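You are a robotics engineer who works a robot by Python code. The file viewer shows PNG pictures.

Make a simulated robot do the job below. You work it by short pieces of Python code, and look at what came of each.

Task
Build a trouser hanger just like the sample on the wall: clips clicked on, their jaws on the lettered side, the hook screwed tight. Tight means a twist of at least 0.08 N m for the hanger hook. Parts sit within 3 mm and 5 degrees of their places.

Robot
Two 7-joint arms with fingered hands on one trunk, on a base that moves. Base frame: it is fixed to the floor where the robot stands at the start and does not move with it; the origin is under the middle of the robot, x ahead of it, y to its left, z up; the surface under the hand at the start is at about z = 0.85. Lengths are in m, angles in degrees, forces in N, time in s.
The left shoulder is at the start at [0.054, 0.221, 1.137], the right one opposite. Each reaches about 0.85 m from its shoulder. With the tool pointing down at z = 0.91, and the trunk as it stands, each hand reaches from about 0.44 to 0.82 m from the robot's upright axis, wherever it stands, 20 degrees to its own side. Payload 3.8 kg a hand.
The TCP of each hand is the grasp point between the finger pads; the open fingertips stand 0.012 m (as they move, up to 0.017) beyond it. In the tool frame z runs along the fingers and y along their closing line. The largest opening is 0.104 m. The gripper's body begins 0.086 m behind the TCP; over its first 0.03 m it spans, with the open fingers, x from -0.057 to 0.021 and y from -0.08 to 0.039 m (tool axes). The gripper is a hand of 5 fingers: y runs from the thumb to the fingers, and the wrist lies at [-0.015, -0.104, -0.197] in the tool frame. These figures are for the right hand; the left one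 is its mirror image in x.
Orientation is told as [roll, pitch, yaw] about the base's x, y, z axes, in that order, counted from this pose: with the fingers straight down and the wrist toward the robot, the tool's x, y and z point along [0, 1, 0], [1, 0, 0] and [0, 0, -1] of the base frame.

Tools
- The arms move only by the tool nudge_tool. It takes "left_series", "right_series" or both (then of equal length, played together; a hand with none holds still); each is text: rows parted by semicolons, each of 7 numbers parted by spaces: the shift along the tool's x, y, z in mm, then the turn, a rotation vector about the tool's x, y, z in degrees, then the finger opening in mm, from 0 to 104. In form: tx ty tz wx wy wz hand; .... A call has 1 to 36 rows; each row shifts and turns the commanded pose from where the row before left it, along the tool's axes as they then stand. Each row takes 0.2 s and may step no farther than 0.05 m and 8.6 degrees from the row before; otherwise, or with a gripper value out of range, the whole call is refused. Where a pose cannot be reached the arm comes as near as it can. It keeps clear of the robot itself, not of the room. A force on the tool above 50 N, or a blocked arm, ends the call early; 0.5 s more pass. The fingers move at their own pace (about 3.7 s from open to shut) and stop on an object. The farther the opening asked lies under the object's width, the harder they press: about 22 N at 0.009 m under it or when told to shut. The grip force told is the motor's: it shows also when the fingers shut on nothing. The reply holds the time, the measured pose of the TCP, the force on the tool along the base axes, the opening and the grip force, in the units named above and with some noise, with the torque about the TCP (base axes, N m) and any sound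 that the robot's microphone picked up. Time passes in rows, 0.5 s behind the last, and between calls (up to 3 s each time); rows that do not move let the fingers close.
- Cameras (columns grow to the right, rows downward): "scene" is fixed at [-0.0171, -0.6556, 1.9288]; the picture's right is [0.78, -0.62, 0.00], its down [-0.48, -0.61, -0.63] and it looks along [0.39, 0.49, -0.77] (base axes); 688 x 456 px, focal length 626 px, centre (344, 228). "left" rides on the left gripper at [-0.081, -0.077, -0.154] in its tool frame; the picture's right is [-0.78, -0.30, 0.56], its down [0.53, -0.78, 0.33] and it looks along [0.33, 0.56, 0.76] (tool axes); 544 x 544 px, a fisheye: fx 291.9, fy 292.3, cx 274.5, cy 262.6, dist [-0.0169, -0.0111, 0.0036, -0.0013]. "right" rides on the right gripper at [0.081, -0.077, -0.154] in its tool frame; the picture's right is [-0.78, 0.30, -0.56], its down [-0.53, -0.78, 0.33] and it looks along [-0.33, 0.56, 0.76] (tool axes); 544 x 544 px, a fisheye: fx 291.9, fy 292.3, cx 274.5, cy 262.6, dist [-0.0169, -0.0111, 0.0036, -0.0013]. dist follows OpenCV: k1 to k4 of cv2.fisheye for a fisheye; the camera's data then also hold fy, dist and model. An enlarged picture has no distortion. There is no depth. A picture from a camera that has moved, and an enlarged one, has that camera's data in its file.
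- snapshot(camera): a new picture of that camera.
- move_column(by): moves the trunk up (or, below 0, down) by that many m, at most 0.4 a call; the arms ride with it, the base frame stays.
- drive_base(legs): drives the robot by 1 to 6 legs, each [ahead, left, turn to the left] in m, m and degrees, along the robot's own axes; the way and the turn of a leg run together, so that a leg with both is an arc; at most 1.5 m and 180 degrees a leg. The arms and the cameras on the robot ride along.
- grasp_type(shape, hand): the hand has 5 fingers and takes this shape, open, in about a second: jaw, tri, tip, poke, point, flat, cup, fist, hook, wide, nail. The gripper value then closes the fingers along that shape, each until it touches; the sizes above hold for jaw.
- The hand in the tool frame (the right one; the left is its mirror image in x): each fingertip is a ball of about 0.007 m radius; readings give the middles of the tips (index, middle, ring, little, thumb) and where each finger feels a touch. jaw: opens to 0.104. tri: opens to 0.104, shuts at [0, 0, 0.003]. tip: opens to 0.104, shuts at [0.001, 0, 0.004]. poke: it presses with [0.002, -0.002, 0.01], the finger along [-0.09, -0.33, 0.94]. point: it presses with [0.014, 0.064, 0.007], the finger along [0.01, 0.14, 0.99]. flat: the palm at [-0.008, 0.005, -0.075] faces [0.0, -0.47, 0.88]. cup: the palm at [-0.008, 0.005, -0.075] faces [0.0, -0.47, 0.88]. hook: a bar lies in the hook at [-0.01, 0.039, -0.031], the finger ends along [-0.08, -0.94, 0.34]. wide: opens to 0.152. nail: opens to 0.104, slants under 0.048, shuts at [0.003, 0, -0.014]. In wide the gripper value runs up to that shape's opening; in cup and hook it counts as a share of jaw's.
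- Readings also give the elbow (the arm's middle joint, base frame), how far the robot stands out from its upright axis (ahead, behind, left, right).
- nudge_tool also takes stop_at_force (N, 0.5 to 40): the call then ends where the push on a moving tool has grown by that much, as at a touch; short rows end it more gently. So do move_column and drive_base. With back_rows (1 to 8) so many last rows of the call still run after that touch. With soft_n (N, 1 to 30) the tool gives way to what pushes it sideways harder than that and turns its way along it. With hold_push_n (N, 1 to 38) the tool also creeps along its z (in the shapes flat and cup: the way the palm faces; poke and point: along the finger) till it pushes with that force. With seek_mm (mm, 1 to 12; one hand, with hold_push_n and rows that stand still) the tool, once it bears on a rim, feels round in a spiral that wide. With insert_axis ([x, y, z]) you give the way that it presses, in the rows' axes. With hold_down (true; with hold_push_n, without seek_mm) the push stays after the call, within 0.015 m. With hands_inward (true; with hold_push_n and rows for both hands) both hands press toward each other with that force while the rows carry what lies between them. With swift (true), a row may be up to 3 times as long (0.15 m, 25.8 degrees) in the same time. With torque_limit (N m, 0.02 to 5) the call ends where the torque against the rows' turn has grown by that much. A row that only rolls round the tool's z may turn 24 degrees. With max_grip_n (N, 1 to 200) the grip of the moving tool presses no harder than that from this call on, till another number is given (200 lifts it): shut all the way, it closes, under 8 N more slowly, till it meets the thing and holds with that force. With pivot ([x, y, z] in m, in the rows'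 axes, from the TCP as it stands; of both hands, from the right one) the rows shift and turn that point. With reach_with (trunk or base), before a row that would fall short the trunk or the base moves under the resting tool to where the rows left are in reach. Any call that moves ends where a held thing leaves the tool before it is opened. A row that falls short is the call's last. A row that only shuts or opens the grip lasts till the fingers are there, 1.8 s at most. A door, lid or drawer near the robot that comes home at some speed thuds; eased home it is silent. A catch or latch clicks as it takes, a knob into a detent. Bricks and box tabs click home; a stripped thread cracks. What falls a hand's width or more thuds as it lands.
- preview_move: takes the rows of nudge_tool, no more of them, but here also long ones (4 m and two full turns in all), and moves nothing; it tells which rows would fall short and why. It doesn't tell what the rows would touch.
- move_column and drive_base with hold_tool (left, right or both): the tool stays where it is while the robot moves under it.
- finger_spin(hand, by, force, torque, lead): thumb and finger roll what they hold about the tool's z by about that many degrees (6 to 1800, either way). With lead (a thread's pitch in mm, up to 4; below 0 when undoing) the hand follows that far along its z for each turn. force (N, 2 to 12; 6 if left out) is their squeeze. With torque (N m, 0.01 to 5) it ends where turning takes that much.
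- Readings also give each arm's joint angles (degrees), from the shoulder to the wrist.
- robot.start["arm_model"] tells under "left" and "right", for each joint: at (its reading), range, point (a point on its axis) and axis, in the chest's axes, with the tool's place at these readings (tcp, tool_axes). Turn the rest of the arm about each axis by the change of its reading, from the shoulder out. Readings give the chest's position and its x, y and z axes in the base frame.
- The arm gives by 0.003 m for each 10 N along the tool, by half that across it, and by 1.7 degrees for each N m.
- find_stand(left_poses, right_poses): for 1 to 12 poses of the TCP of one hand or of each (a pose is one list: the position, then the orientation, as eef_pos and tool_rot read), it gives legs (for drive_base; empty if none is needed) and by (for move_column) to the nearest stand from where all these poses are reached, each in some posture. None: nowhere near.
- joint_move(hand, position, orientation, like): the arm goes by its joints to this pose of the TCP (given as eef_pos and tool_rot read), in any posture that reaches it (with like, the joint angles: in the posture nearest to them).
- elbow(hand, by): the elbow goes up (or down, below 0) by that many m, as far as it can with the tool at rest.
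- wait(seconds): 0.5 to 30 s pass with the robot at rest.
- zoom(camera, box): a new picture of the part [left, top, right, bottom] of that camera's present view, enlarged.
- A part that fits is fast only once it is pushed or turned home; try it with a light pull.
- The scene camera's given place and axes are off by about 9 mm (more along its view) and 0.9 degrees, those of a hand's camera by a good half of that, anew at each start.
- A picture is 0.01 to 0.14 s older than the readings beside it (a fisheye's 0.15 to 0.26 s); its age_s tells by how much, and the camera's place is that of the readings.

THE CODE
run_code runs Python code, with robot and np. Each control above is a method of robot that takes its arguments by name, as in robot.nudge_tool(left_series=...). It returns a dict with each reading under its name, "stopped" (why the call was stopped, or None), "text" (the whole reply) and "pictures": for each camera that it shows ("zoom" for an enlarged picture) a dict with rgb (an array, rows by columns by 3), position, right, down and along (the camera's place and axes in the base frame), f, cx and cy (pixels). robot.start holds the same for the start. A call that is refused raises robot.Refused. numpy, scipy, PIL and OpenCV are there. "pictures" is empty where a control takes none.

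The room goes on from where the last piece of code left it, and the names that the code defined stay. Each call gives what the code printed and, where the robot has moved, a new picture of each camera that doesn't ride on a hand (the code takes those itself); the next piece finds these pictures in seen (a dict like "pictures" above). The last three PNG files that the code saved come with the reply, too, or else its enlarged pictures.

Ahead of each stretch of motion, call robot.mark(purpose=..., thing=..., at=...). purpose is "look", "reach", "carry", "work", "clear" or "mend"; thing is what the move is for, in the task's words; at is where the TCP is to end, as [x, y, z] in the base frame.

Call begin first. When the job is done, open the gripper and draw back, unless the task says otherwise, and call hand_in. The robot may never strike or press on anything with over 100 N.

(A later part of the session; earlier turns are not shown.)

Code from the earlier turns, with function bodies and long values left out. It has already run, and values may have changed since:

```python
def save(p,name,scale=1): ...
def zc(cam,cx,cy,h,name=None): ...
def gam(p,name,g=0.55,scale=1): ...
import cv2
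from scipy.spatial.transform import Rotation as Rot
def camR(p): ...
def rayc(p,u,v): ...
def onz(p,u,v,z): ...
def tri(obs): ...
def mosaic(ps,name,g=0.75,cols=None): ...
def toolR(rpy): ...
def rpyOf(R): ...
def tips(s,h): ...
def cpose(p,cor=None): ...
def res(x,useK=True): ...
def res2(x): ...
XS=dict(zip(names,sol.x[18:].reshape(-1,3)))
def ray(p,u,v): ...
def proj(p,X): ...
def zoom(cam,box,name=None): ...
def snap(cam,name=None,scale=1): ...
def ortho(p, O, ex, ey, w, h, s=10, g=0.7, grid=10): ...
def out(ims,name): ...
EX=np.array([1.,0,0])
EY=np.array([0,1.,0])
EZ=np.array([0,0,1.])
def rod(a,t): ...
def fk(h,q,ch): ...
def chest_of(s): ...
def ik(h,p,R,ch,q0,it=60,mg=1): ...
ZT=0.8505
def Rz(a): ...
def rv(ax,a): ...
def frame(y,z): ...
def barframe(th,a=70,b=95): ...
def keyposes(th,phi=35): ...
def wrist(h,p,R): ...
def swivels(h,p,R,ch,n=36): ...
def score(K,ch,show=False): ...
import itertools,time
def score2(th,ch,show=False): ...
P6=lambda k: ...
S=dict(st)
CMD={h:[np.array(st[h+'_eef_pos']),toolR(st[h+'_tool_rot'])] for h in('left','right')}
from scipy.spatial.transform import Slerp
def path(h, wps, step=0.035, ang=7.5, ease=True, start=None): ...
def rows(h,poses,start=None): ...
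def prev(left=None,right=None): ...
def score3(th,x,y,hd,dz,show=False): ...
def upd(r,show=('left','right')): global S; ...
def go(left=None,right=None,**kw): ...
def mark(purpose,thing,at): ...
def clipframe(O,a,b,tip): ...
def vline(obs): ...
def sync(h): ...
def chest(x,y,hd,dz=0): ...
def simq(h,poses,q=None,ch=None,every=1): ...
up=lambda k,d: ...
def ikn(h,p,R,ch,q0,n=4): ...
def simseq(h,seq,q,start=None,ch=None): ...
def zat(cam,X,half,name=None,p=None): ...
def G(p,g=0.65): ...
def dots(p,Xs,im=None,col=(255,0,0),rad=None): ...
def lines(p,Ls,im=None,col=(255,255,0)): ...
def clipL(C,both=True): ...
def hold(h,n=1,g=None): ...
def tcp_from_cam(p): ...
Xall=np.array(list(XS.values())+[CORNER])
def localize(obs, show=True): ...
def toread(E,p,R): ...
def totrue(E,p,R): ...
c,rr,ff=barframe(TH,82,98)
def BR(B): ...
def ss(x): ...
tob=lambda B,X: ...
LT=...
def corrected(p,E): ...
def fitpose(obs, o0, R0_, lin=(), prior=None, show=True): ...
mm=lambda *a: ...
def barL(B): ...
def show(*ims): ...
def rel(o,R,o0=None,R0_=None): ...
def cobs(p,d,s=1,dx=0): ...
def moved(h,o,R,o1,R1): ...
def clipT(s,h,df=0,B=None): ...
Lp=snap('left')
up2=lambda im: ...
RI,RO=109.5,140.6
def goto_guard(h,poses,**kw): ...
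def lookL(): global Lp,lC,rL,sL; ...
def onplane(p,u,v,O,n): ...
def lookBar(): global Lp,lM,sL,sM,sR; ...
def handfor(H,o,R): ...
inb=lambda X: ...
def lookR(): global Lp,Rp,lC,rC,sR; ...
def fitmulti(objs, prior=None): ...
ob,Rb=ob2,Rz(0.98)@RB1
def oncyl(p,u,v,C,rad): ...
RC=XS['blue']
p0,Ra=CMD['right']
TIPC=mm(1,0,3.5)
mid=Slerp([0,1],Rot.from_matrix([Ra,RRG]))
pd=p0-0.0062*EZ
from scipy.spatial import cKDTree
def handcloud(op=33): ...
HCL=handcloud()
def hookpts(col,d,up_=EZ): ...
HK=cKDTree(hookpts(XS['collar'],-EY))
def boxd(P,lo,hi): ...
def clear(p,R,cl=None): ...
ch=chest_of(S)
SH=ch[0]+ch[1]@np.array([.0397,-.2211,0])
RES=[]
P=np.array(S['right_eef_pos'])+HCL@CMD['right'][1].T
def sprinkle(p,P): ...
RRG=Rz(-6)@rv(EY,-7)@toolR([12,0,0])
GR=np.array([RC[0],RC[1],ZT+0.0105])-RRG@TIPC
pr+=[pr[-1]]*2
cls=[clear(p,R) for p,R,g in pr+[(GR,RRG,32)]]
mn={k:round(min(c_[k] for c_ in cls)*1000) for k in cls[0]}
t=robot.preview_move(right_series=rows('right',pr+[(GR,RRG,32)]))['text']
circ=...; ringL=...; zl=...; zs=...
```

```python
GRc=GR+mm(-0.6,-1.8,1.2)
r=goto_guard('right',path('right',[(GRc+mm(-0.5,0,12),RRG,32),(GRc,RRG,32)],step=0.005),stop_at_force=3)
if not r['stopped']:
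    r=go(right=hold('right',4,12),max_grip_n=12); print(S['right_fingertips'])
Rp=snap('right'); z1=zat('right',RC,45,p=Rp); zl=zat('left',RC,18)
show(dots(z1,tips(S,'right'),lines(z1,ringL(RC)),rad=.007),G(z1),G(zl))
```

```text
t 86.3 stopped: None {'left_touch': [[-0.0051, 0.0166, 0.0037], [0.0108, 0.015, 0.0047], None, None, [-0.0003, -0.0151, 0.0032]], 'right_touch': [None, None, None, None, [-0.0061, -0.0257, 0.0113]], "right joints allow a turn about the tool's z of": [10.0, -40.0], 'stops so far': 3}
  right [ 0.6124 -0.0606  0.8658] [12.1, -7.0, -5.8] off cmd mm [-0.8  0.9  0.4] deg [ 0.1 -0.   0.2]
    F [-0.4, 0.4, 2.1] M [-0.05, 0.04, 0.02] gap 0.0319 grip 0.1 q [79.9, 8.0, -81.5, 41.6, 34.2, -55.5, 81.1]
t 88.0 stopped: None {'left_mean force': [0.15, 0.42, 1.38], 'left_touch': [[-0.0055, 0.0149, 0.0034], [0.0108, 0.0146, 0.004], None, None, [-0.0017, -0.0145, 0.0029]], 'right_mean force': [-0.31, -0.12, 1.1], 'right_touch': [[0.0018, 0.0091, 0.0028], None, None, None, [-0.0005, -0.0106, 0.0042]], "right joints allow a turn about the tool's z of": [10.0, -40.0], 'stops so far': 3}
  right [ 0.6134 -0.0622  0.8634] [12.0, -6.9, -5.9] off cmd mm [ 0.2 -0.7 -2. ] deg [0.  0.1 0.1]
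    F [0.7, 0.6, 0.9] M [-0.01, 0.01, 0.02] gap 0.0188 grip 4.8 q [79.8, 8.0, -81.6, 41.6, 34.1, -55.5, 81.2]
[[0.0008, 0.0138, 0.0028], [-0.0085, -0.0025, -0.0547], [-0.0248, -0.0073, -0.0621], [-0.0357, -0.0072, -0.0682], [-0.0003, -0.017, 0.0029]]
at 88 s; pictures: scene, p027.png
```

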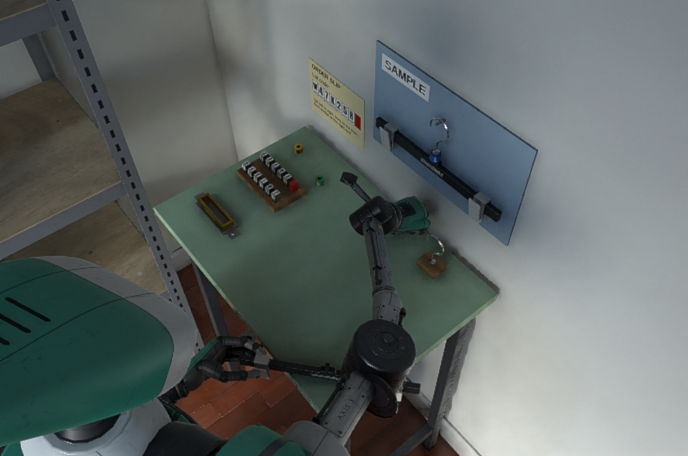

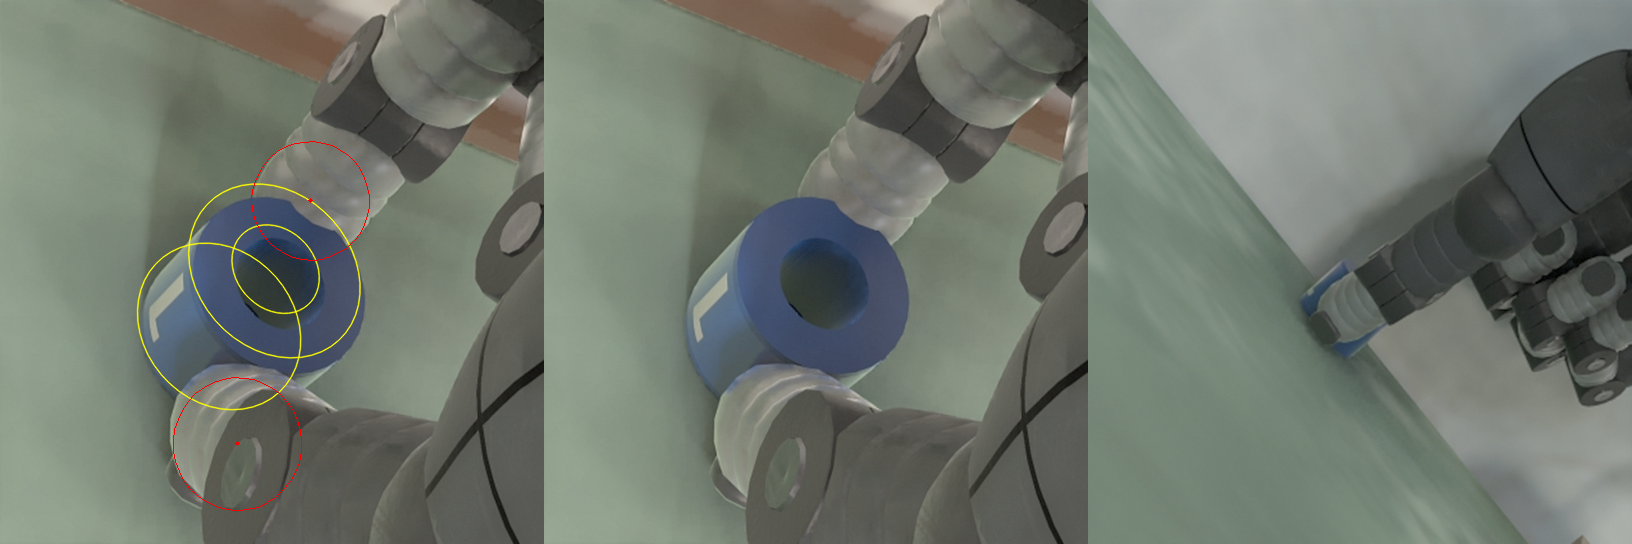

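```python
tr_,Rr_=tcp_from_cam(Rp); HR=Rr_.T@(onz(z1,279,283,RC[2])-tr_); print(HR,tr_-CMD['right'][0])
NK=c+0.001*rr+0.047*EZ
RRP=Rz(63)@RRG; PRP=NK+(0.016+0.010)*EZ-RRP@HR
mark('carry','size ring L',PRP-0.026*EZ)
p0=CMD['right'][0]
pr=path('right',[(p0+mm(-5,0,20),RRG,8),(p0+mm(-45,-3,55),RRG,8),(p0+mm(-105,-30,80),Rz(5)@RRG,8),(PRP+mm(20,12,24),Rz(-3)@RRP,8),(PRP,RRP,8)],step=0.02); pr+=[pr[-1]]*2
cls=[clear(p,R) for p,R,g in pr]; mn={k:round(min(c_[k] for c_ in cls)*1000) for k in cls[0]}; print(len(pr),mn)
t=robot.preview_move(right_series=rows('right',pr+[(PRP-0.026*EZ,RRP,8)]))['text']; print(t)
def lookN(h=0.01,half=45):
    global Rp,Lp,sN,rN,lN
    Rp=snap('right'); Lp=snap('left'); X=NK+h*EZ
    sN=zat('scene',X,20); rN=zat('right',X,half,p=Rp); lN=zat('left',X,30,p=Lp)
    show(G(sN,.55),G(lN,.55),G(rN,.55))
if 'every row' in t and min(mn.values())>4:
    r=go(right=pr); print(S['right_fingertips']); lookN()
```

```text
[ 0.0032 -0.0009 -0.0015] [ 0.0004 -0.0002 -0.0007]
25 {'hook': 17, 'block': 29, 'wall': 9, 'table': 32, 'sample': 50}
every row is in reach
right fingertips at the last pose, as now bent (base frame): [[0.284, -0.221, 0.892], [0.289, -0.253, 0.944], [0.301, -0.266, 0.947], [0.311, -0.272, 0.951], [0.268, -0.247, 0.888]]
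t 93.2 stopped: None {'left_mean force': [0.14, 0.08, 0.5], 'left_touch': [[-0.0062, 0.0157, 0.0036], [0.0099, 0.0155, 0.0041], None, None, [-0.0016, -0.0145, 0.0027]], 'right_mean force': [0.05, 0.08, -0.15], 'right_touch': [[0.0, 0.0089, 0.0035], None, None, None, [0.0016, -0.0109, 0.0031]], "right joints allow a turn about the tool's z of": [10.0, -210.0], 'stops so far': 3}
  right [ 0.2766 -0.2335  0.9186] [11.8, -6.8, 57.2] off cmd mm [-0.8  0.3 -2.9] deg [-0.3 -0.1  0.2]
    F [-0.5, -0.5, 0.1] M [-0.03, -0.03, 0.01] gap 0.0174 grip 5.2 q [75.9, 80.3, -86.7, 140.2, 59.5, -38.3, 37.9]
[[0.0003, 0.0132, 0.0039], [-0.0079, -0.0019, -0.0586], [-0.0253, -0.0046, -0.065], [-0.0368, -0.0064, -0.0701], [0.0007, -0.0171, 0.0036]]
at 93 s; pictures: scene, p028.png
```

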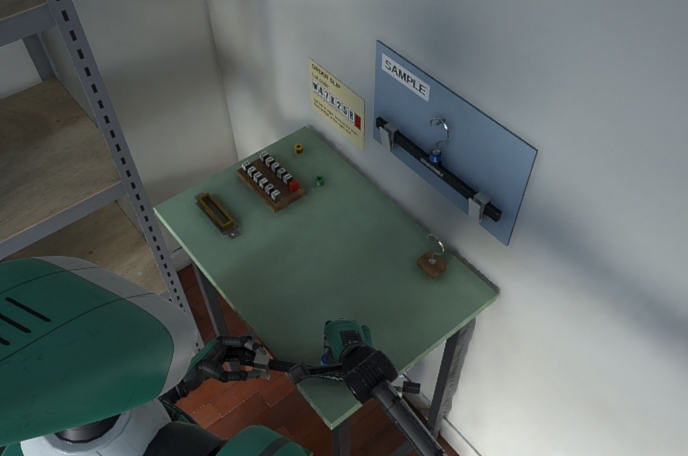

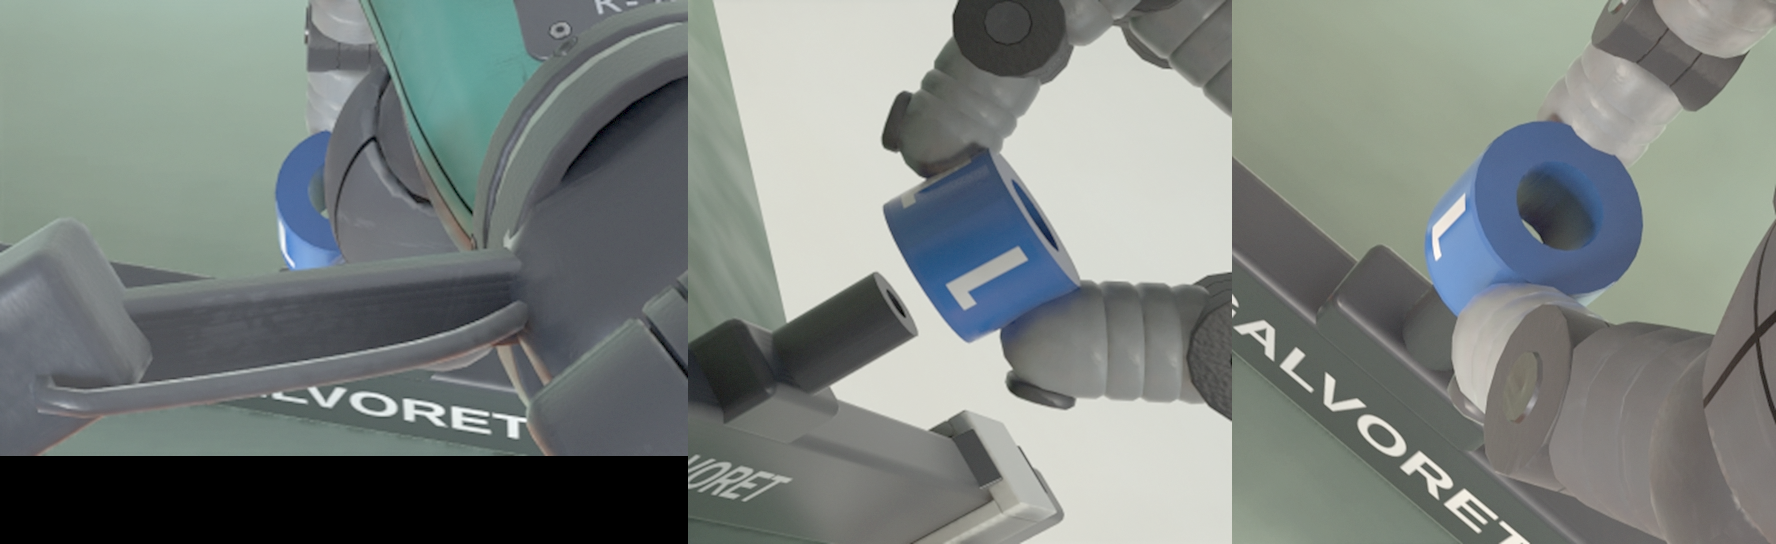

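```python
rT=zat('right',c+0.02*EZ+0.006*ff,42,p=Rp); lN2=zat('left',NK+0.008*EZ,19,p=Lp); rN2=zat('right',NK+0.018*EZ,27,p=Rp); sT=zat('scene',c+0.012*EZ+0.01*rr,20)
show(up2(G(rT,.5)),G(sT,.5)); show(G(lN2,.55),G(rN2,.55))
```

```text
at 93 s; pictures: p029.png, p030.png
```

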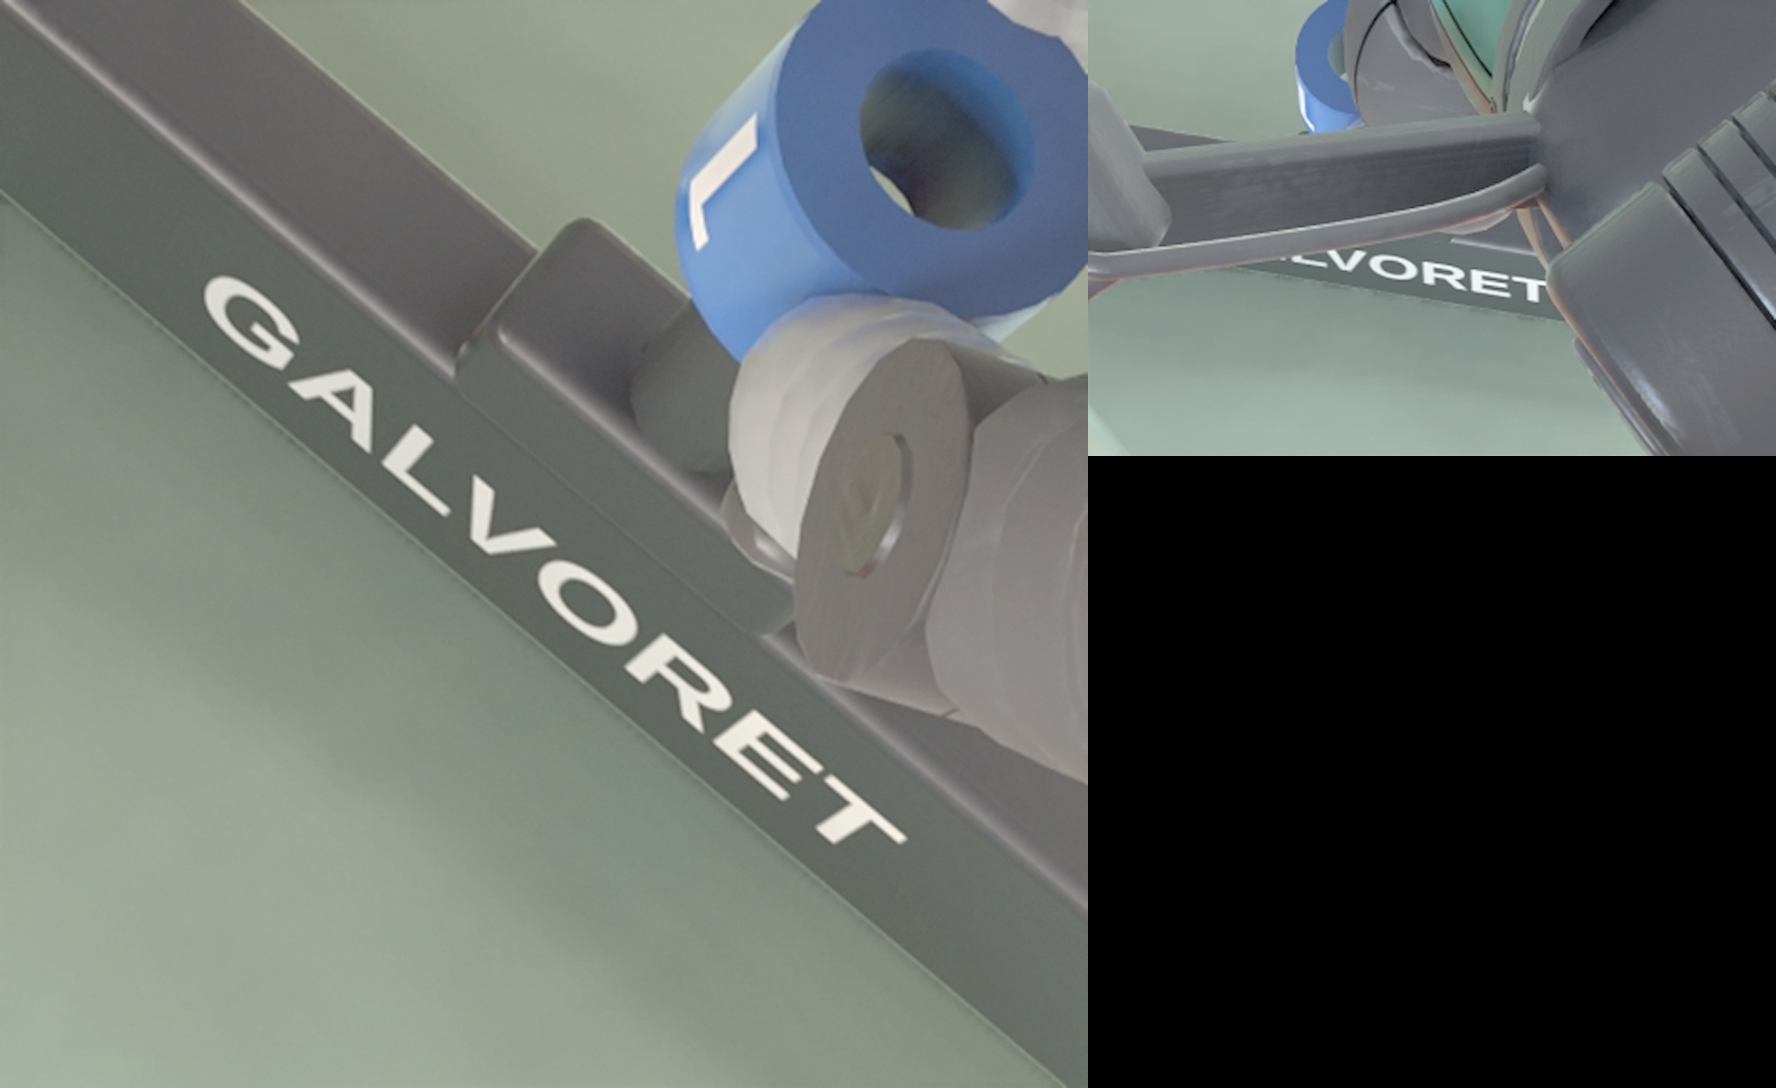

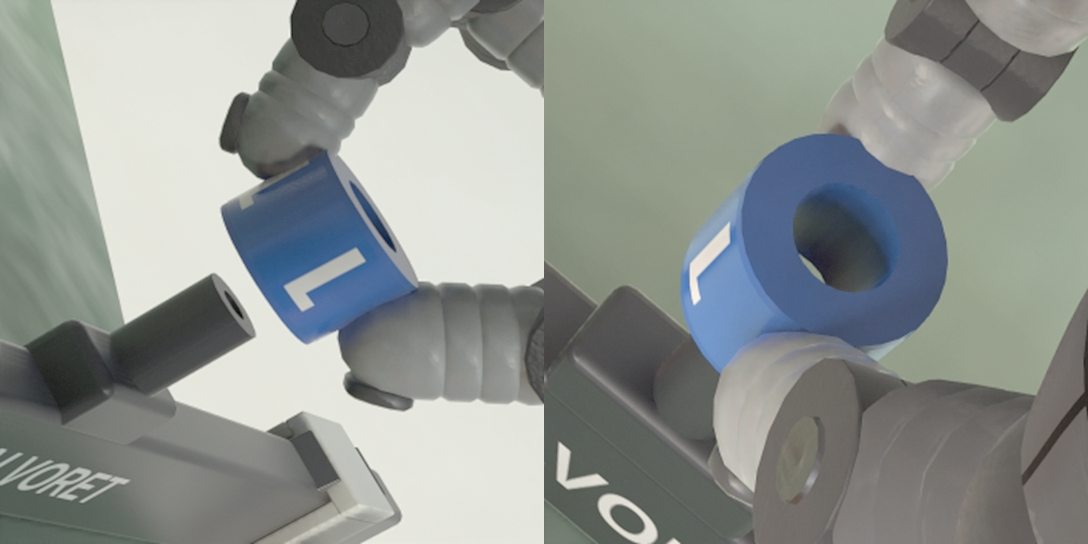

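```python
oB=[(rT,907/2,839/2,LT['Ttr']),(rT,835/2,845/2,LT['Tbr']),(rT,289/2,384/2,LT['Abl']),(lN2,234,304,mm(0,47,0)),(lN2,131,478,LT['Ttr']),(lN2,309,431,mm(RI,27.2,-5)),(lN2,340,479,mm(RI,27.2,5)),(sT,1539-1088,302,LT['Tbr'])]
oRg=[(rN2,847-544,237,mm(0,0,0)),(lN2,373,218,mm(0,0,0)),(lN2,266,275,mm(0,-15.5,0))]
def pri(u):
    (o,R),(o2,R2)=u; return [0.5*(o[2]-ZT),0.05*R[2,2],0.1*R[2,0],0.1*(R2[:,0]@ff),0.02*(R2[:,1]@rr)]
(ob,Rb),(og,Rg)=fitmulti([(oB,ob,Rb),(oRg,NK+0.025*EZ,Rb)],prior=pri); rel(ob,Rb); rel(og,Rg,ob,Rb); print(Rb.T@(og-0.0155*Rg[:,1]-ob)*1000)
# overlay per camera, anchored on the ring's top centre
ims=[]
for p,(u,v) in((lN2,(373,218)),(rN2,(303,237))):
    o,d=ray(p,u,v); sh=o+d*((og-o)@d)-og
    ims.append(lines(p,[circ(og+sh,.0105,Rg[:,1]),circ(og+sh,.00535,Rg[:,1]),circ(og+sh-0.0155*Rg[:,1],.0105,Rg[:,1]),circ(og+sh-0.0155*Rg[:,1],.00535,Rg[:,1]),circ(ob+sh+Rb@mm(0,31,0),.0048),circ(ob+sh+Rb@mm(0,47,0),.0048)],G(p,.5)))
show(*[cv2.resize(i,None,fx=1.6,fy=1.6) for i in ims])
```

```text
res [0.3 0.4 0.4 0.6 0.1 0.4 0.3 0.  0.4 0.4 0.3] shifts [-0.1  1.2 -0.8 -1.6 -0.4 -0.2]
  rel (r,u,f) mm [0.6 0.1 1.4] deg [-0.28  1.03 -0.19]
  rel (r,u,f) mm [-0.9 69.2 -1.1] deg [ 0.43 -1.03  0.07]
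[-0.903  53.6553 -1.2438]
at 93 s; pictures: p031.png
```

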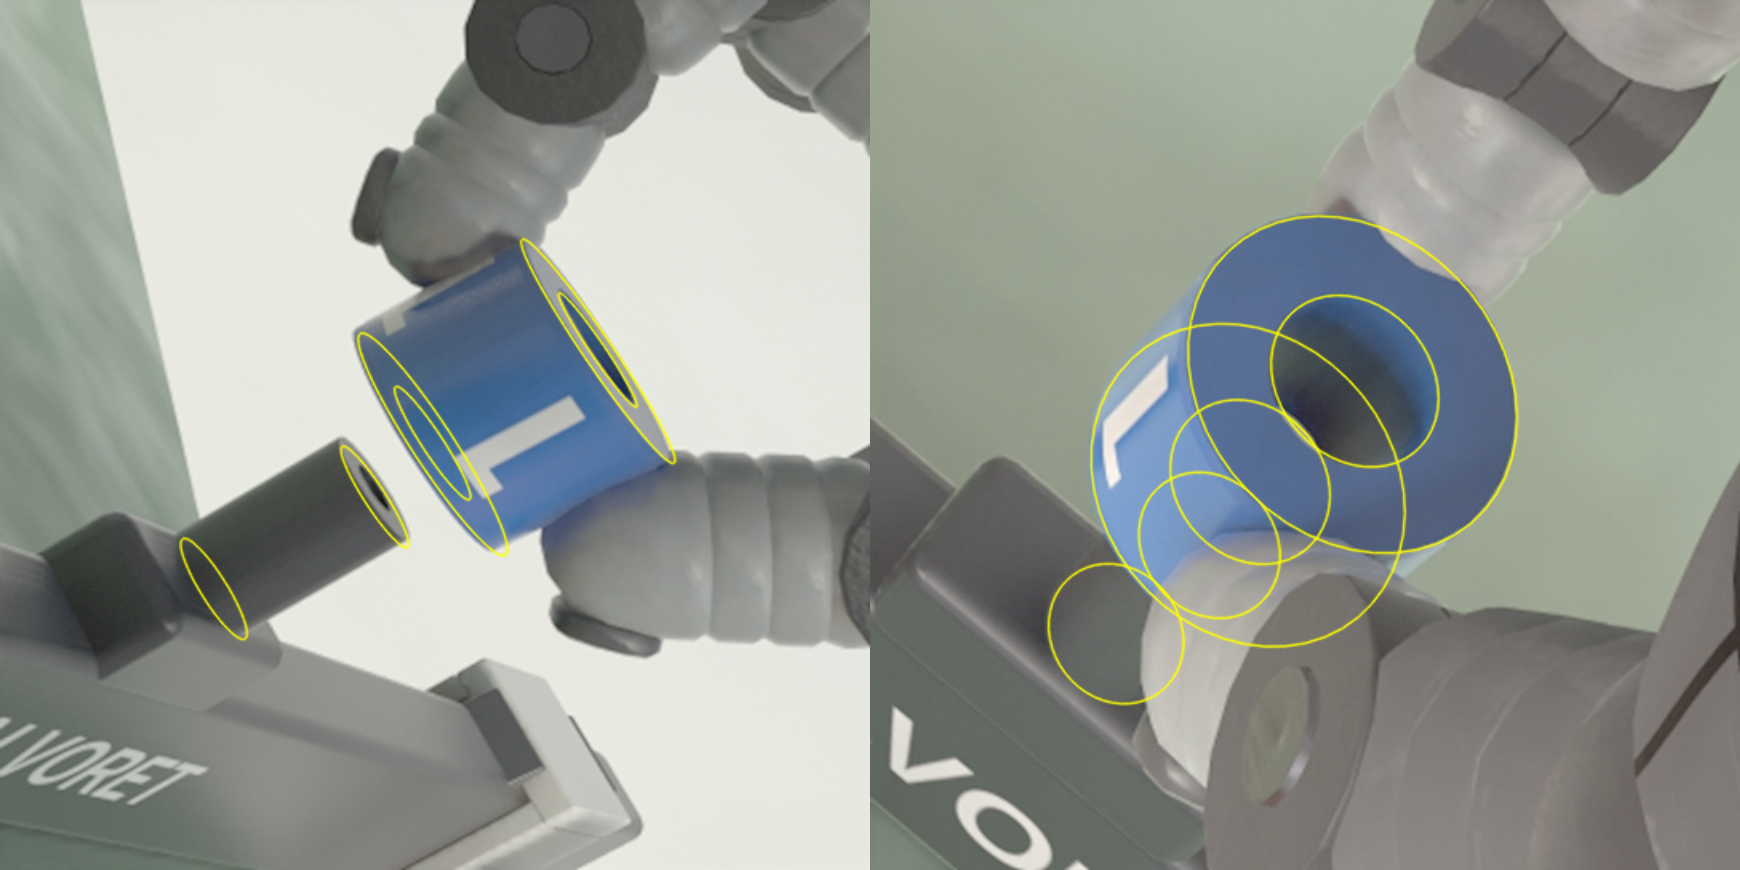

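```python
p0=CMD['right'][0]+0.0009*rr+0.0011*ff
r=goto_guard('right',[(p0-d/1000*EZ,RRP,8) for d in (1.5,3,4.2,5.2,6,6.8,7.6,8.5,10,12,14,16,18,20,21.5,22.5,23.3)],stop_at_force=2.2); lookN(0.0)
```

```text
t 97.4 stopped: stopped in row 17 (right hand): the force on the tool changed by as much as was asked; the commanded pose now lies on the row's line, as far along as the tool got {'left_touch': [[-0.006, 0.0163, 0.0037], [0.0093, 0.015, 0.0044], None, None, [-0.001, -0.0153, 0.0031]], 'right_touch': [[0.0008, 0.0081, 0.0027], None, None, None, [0.0006, -0.0111, 0.0025]], "right joints allow a turn about the tool's z of": [20.0, -10.0], 'stops so far': 3, 'stopped in row 17 (right hand)': "the force on the tool changed by as much as was asked; the commanded pose now lies on the row's line, as far along as the tool got"}
  right [ 0.2776 -0.2334  0.8969] [11.8, -6.8, 57.2] off cmd mm [ 0.5  1.8 -1.3] deg [-0.3 -0.1  0.2]
    F [0.1, 0.0, 1.3] M [-0.01, -0.02, 0.01] gap 0.0167 grip 7.3 q [72.8, 79.6, -88.2, 138.7, 54.9, -35.7, 39.0]
  cmd now [ 0.2771 -0.2352  0.8974]
at 97 s; pictures: scene, p032.png
```

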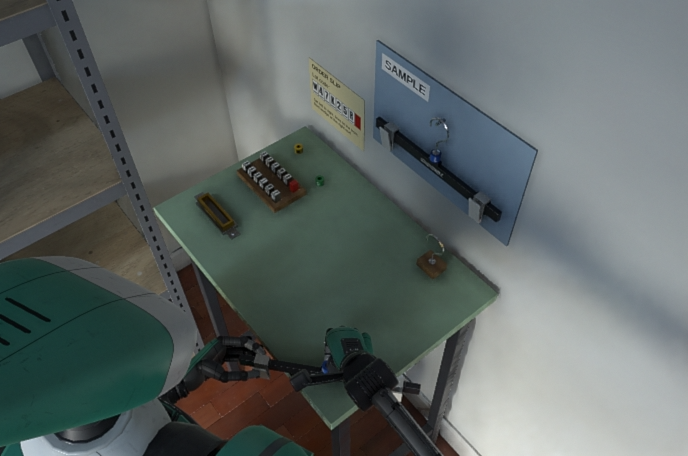

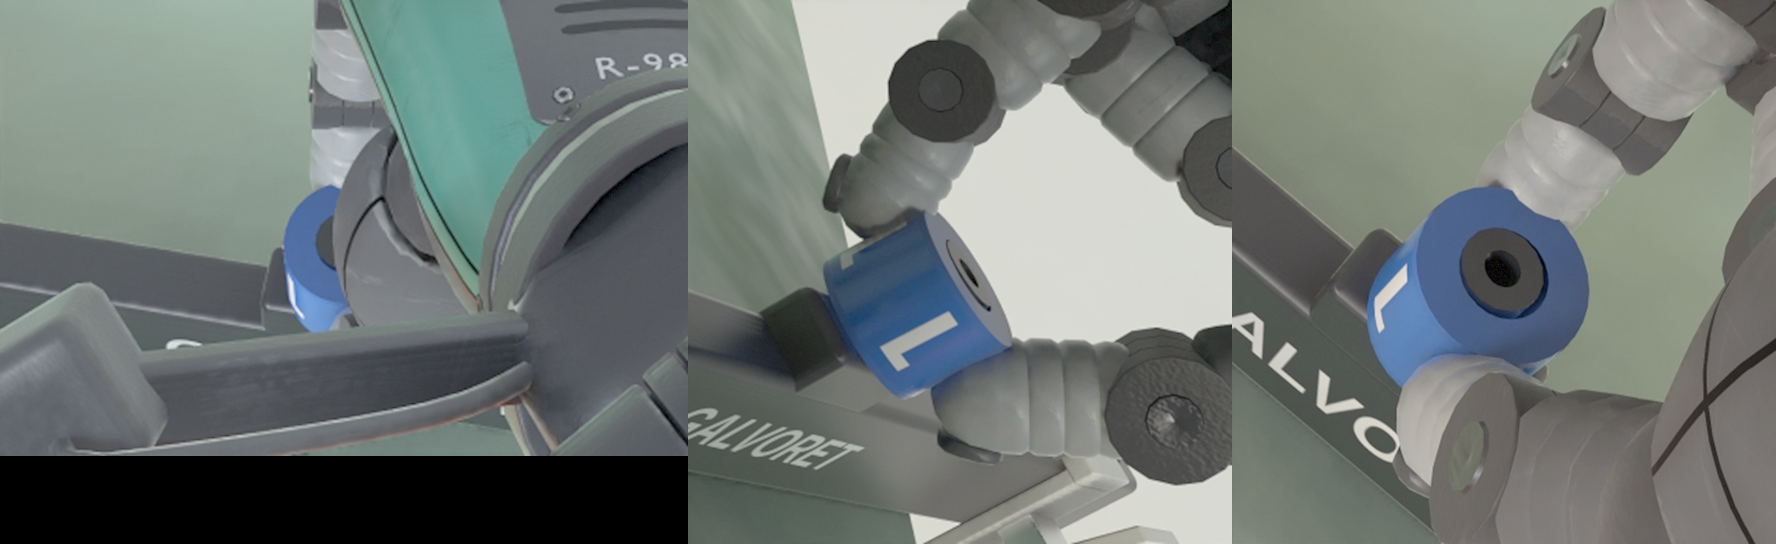

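```python
HX=XS['collar']+0.04*EZ
sH=zat('scene',HX,24); lH=zat('left',HX,32); rH=zat('right',HX,38)
show(*[lines(p,[hookpts(XS['collar'],-EY),circ(XS['collar'],.007)],dots(p,Xall)) for p in(sH,lH,rH)])
HCL=handcloud(60)
LC=XS['collar']+0.0555*EZ
for tau in (10,15,18,22):
    RH=Rz(90)@toolR([-tau,0,0]); GH=LC+0.001*EZ-RH@mm(0.4,0,3)
    print(tau,{k:round(v*1000) for k,v in clear(GH,RH).items()},{k:round(v*1000) for k,v in clear(GH+0.025*EZ,RH).items()})
RH=Rz(90)@toolR([-17,0,0]); GH=LC+0.001*EZ-RH@mm(0.4,0,3)
p0=CMD['right'][0]
prev(right=[(p0+0.03*EZ,RRP,60),(GH+mm(-50,0,15),RH,60),(GH,RH,60),(GH+0.03*EZ,RH,60)])
simseq('right',[(p0+0.03*EZ,RRP,60),(GH+mm(-50,0,15),RH,60),(GH,RH,60),(GH+0.03*EZ,RH,60),(NK+0.085*EZ,Rz(150)@toolR([-17,0,0]),40)],np.array(S['right_joint angles']))
```

```text
10 {'hook': -1, 'block': 74, 'wall': 19, 'table': 92, 'sample': 0} {'hook': 21, 'block': 99, 'wall': 19, 'table': 117, 'sample': 0}
15 {'hook': 0, 'block': 74, 'wall': 22, 'table': 90, 'sample': 2} {'hook': 21, 'block': 99, 'wall': 22, 'table': 115, 'sample': 0}
18 {'hook': -1, 'block': 73, 'wall': 25, 'table': 88, 'sample': 6} {'hook': 21, 'block': 97, 'wall': 25, 'table': 113, 'sample': 3}
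22 {'hook': 0, 'block': 72, 'wall': 28, 'table': 87, 'sample': 11} {'hook': 21, 'block': 96, 'wall': 28, 'table': 112, 'sample': 7}
every row is in reach
right fingertips at the last pose, as now bent (base frame): [[0.595, -0.16, 0.958], [0.585, -0.175, 1.02], [0.599, -0.177, 1.031], [0.609, -0.178, 1.039], [0.595, -0.19, 0.959]]
0 [ 74.  81. -83. 141.  62. -39.  37.] maxerr 0.0 elbow [ 0.187 -0.691  1.15 ] wrist [ 0.255 -0.372  1.103]
1 [ 77.  41. -66.  78.  84. -58. -43.] maxerr 0.0 elbow [ 0.29  -0.528  1.108] wrist [ 0.501 -0.278  1.14 ]
2 [ 77.  33. -62.  59.  86. -60. -56.] maxerr 0.1 elbow [ 0.296 -0.485  1.103] wrist [ 0.551 -0.278  1.125]
3 [ 80.  33. -61.  60.  85. -63. -55.] maxerr 0.0 elbow [ 0.299 -0.485  1.114] wrist [ 0.551 -0.278  1.155]
4 [ 63.  62. -53. 122. 112. -78. -79.] maxerr 0.0 elbow [ 0.24  -0.627  1.101] wrist [ 0.343 -0.323  1.175]
at 97 s; pictures: scene, p033.png
```

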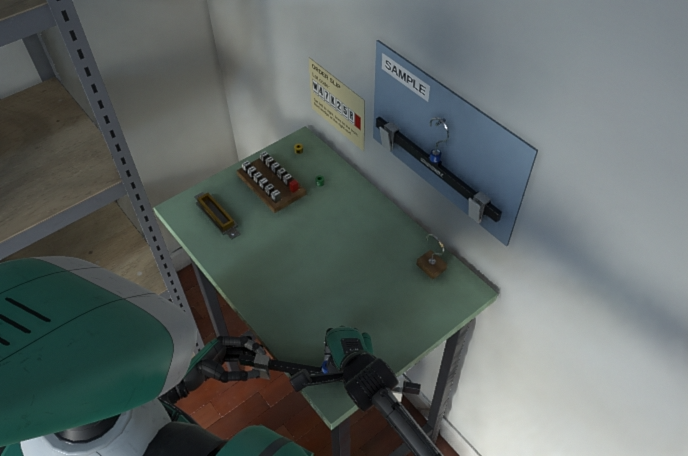

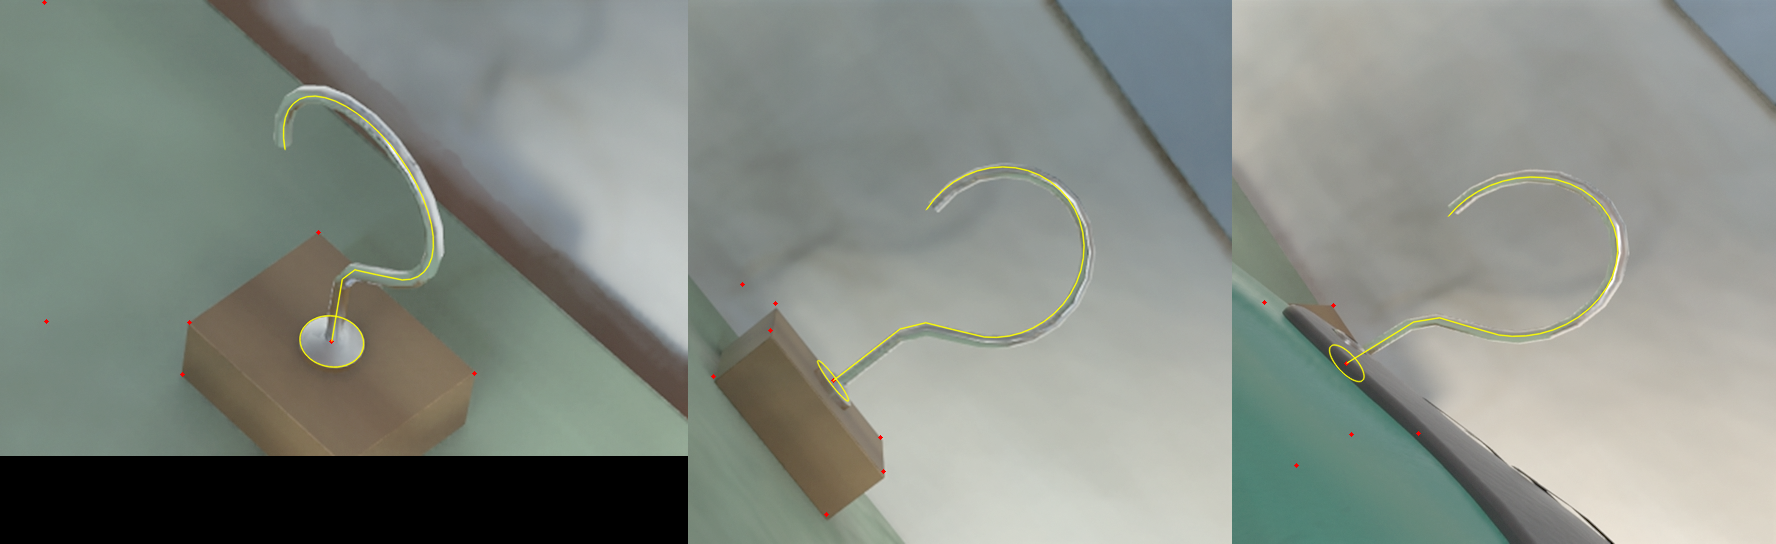

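```python
TAU=21; RH=Rz(90)@toolR([-TAU,0,0]); LC=XS['collar']+0.056*EZ; GH=LC+0.001*EZ-RH@mm(0.4,0,3)
p0=CMD['right'][0]
mark('reach','hanger hook',GH)
pr=hold('right',2,34)+path('right',[(p0+0.028*EZ,RRP,62),(p0+mm(50,10,50),RRP,62),(GH+mm(-60,-5,22),RH,62),(GH+mm(-10,0,7),RH,62)],step=0.02); pr+=[pr[-1]]*2
r=go(right=pr); print(S['right_fingertips'])
def hookpts(col,d,up_=EZ):
    t=np.radians(np.linspace(198,-45,30)); P=[(23.1*np.cos(a),56+23.1*np.sin(a)) for a in t]+[(9,34),(3,29.5),(0,23),(0,15),(0,8),(0,0)]
    return np.array([col+a/1000*np.array(d)+b/1000*up_ for a,b in P])
def lookH(X,L=None):
    global Rp,Lp,sH,lH,rH
    Rp=snap('right'); Lp=snap('left'); sH=zat('scene',X,32); lH=zat('left',X,40,p=Lp); rH=zat('right',X,70,p=Rp)
    tr_,Rr_=tcp_from_cam(Rp); T=tr_+np.array(S['right_fingertips'])@Rr_.T; print('cam tcp - cmd',(tr_-CMD['right'][0])*1000)
    show(*[dots(p,T[[0,4]],lines(p,L or []),rad=.007) for p in(sH,lH,rH)])
lookH(LC,[hookpts(XS['collar'],-EY)])
```

```text
t 103.2 stopped: None {'left_mean force': [-0.13, 0.04, 1.53], 'left_touch': [[-0.0065, 0.0149, 0.0033], [0.0106, 0.0147, 0.0038], None, None, [-0.001, -0.0146, 0.0034]], 'right_mean force': [-0.12, 0.26, 0.02], "right joints allow a turn about the tool's z of": [170.0, -40.0], 'stops so far': 3}
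  right [ 0.5851 -0.1723  0.9395] [-21.0, 0.0, 90.2] off cmd mm [0.7 0.9 0.2] deg [-0.  -0.   0.2]
    F [0.3, 0.1, 0.0] M [0.0, 0.01, 0.01] gap 0.0617 grip 0.0 q [85.1, 39.1, -79.0, 67.8, 92.9, -49.9, -51.3]
[[-0.0001, 0.0384, 0.0038], [-0.0083, -0.0029, -0.0479], [-0.0252, -0.0069, -0.0558], [-0.036, -0.0082, -0.0623], [-0.0002, -0.0386, 0.0037]]
cam tcp - cmd [0.6998 1.8154 1.1557]
at 103 s; pictures: scene, p034.png
```

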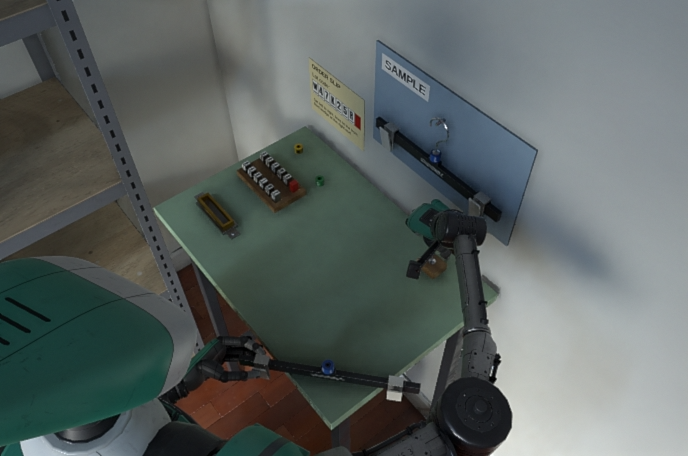

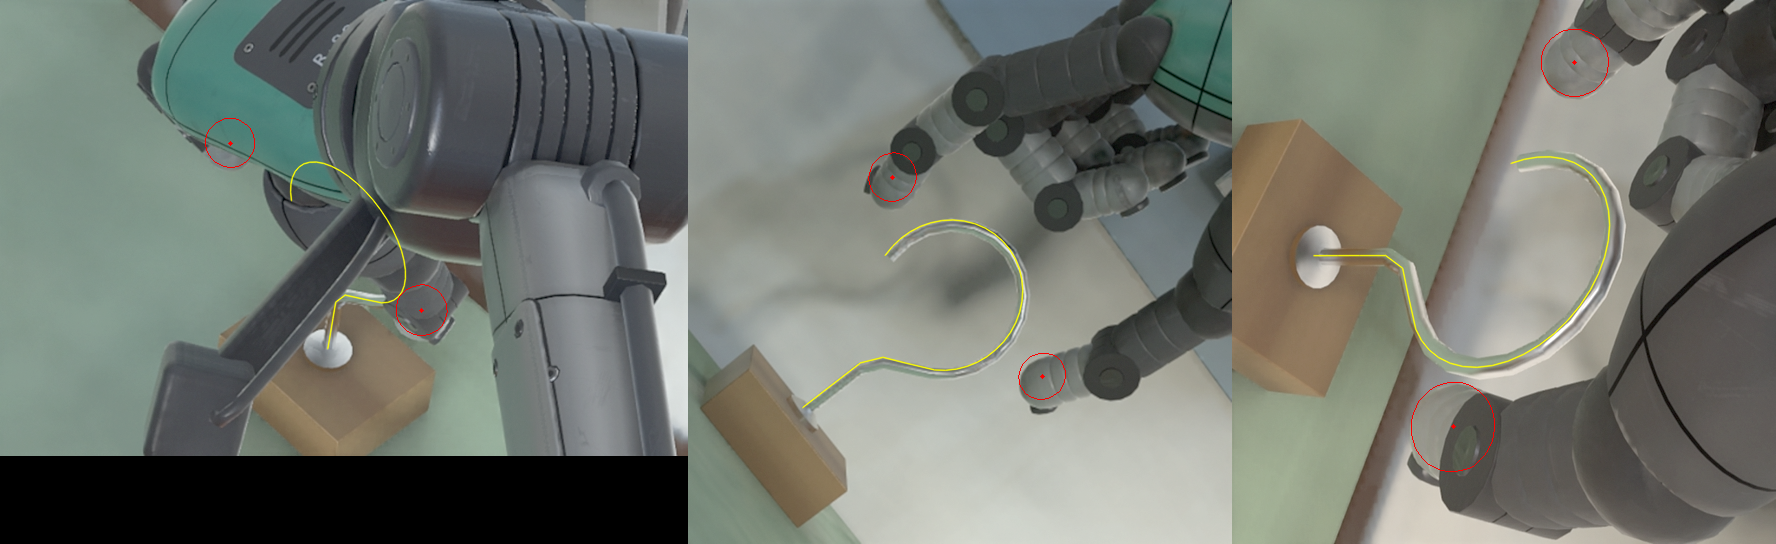

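```python
col,e=tri([(lH,806-688,413),(rH,1319-1232,257)]); print(col,e)
for nm,o_ in dict(index=[(lH,890-688,185),(rH,1575-1232,63)],thumb=[(lH,1042-688,383),(rH,1452-1232,430)],dip=[(lH,1057-688,208),(rH,1657-1232,180)],end=[(lH,890-688,260),(rH,1516-1232,166)]).items():
    X,e=tri(o_); print(nm,(X-col)*1000,e)
```

```text
[ 0.5956 -0.1743  0.8728] [np.float64(1.4), np.float64(1.4)]
index [-8.9744 40.6543 63.2359] [np.float64(1.2), np.float64(1.2)]
thumb [ -8.5045 -36.8306  63.3677] [np.float64(0.9), np.float64(0.9)]
dip [-17.3901   5.0947  96.6235] [np.float64(0.7), np.float64(0.7)]
end [-0.4942 21.6164 49.3851] [np.float64(1.0), np.float64(1.0)]
at 103 s; pictures: none, as the robot has not moved
```

```python
p0=CMD['right'][0]; GHc=p0+mm(8.9,-1.6,-6)
r=goto_guard('right',path('right',[(GHc,RH,56)],step=0.003)+[(GHc,RH,56)],stop_at_force=3)
Rp=snap('right'); Lp=snap('left'); lH=zat('left',LC-0.01*EZ,36,p=Lp); rH=zat('right',LC-0.012*EZ,65,p=Rp); sH=zat('scene',LC-0.012*EZ,26)
show(G(sH),G(lH),G(rH)); print(S['right_fingertips'])
```

```text
t 104.8 stopped: None {'left_touch': [[-0.0067, 0.0147, 0.0043], [0.0113, 0.0155, 0.0041], None, None, [-0.0008, -0.015, 0.0035]], "right joints allow a turn about the tool's z of": [170.0, -40.0], 'stops so far': 3}
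  right [ 0.5925 -0.173   0.9336] [-21.0, 0.0, 90.2] off cmd mm [-0.8  1.8  0.3] deg [-0.  -0.   0.2]
    F [-0.3, 0.2, 0.2] M [-0.04, 0.0, -0.03] gap 0.0556 grip 0.1 q [84.5, 37.8, -78.4, 64.6, 93.8, -50.0, -53.9]
[[-0.0005, 0.0351, 0.0038], [-0.0083, -0.0029, -0.0479], [-0.0252, -0.0069, -0.0558], [-0.036, -0.0082, -0.0623], [0.0001, -0.0365, 0.0034]]
at 105 s; pictures: scene, p035.png
```

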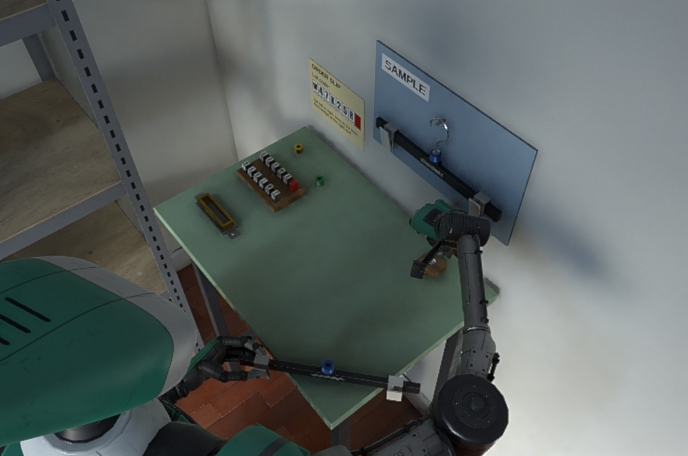

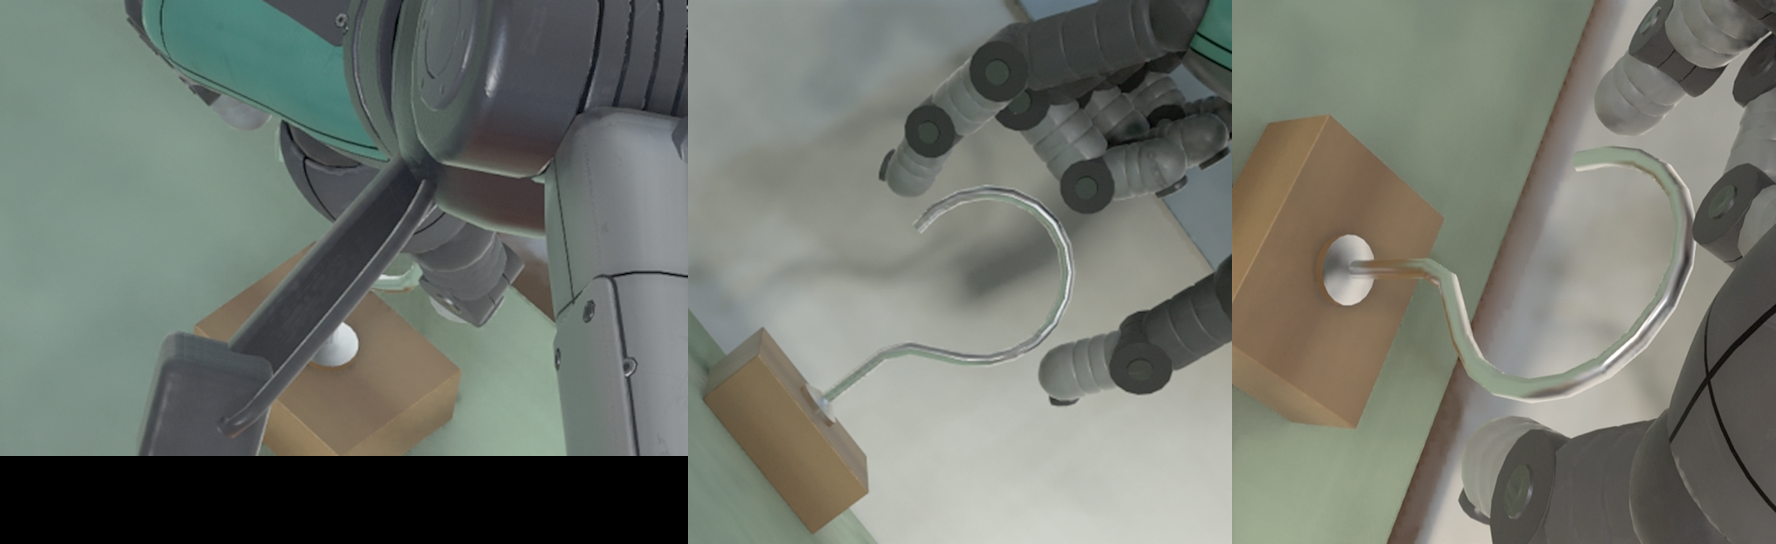

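```python
col,e=tri([(lH,822-688,403),(rH,1349-1232,269)]); print(col,e)
for nm,o_ in dict(index=[(lH,909-688,173),(rH,1628-1232,102)],thumb=[(lH,1066-688,370),(rH,1507-1232,463)],end=[(lH,917-688,229),(rH,1574-1232,161)]).items():
    X,e=tri(o_); print(nm,(X-col)*1000,e)
tr_,Rr_=tcp_from_cam(Rp); T=tr_+np.array(S['right_fingertips'])@Rr_.T
cr=onz(rH,1349-1232,269,0.8725); print('by right camera',(T[[0,4]]-cr)*1000)
show(dots(rH,T[[0,4]],lines(rH,[hookpts(cr,-EY)]),rad=.007),ortho(rH,cr+0.04*EZ,-EY,EZ,90,100,6),ortho(lH,cr+0.04*EZ,-EY,EZ,90,100,6))
```

```text
[ 0.5958 -0.1748  0.8724] [np.float64(0.7), np.float64(0.7)]
index [ 0.1151 35.4368 56.9236] [np.float64(0.5), np.float64(0.5)]
thumb [ -0.9705 -34.9733  58.4016] [np.float64(0.3), np.float64(0.3)]
end [-0.6003 22.0755 49.6423] [np.float64(0.4), np.float64(0.4)]
by right camera [[ -0.6894  35.6394  57.724 ]
 [ -1.059  -35.9632  57.8443]]
at 105 s; pictures: p036.png
```

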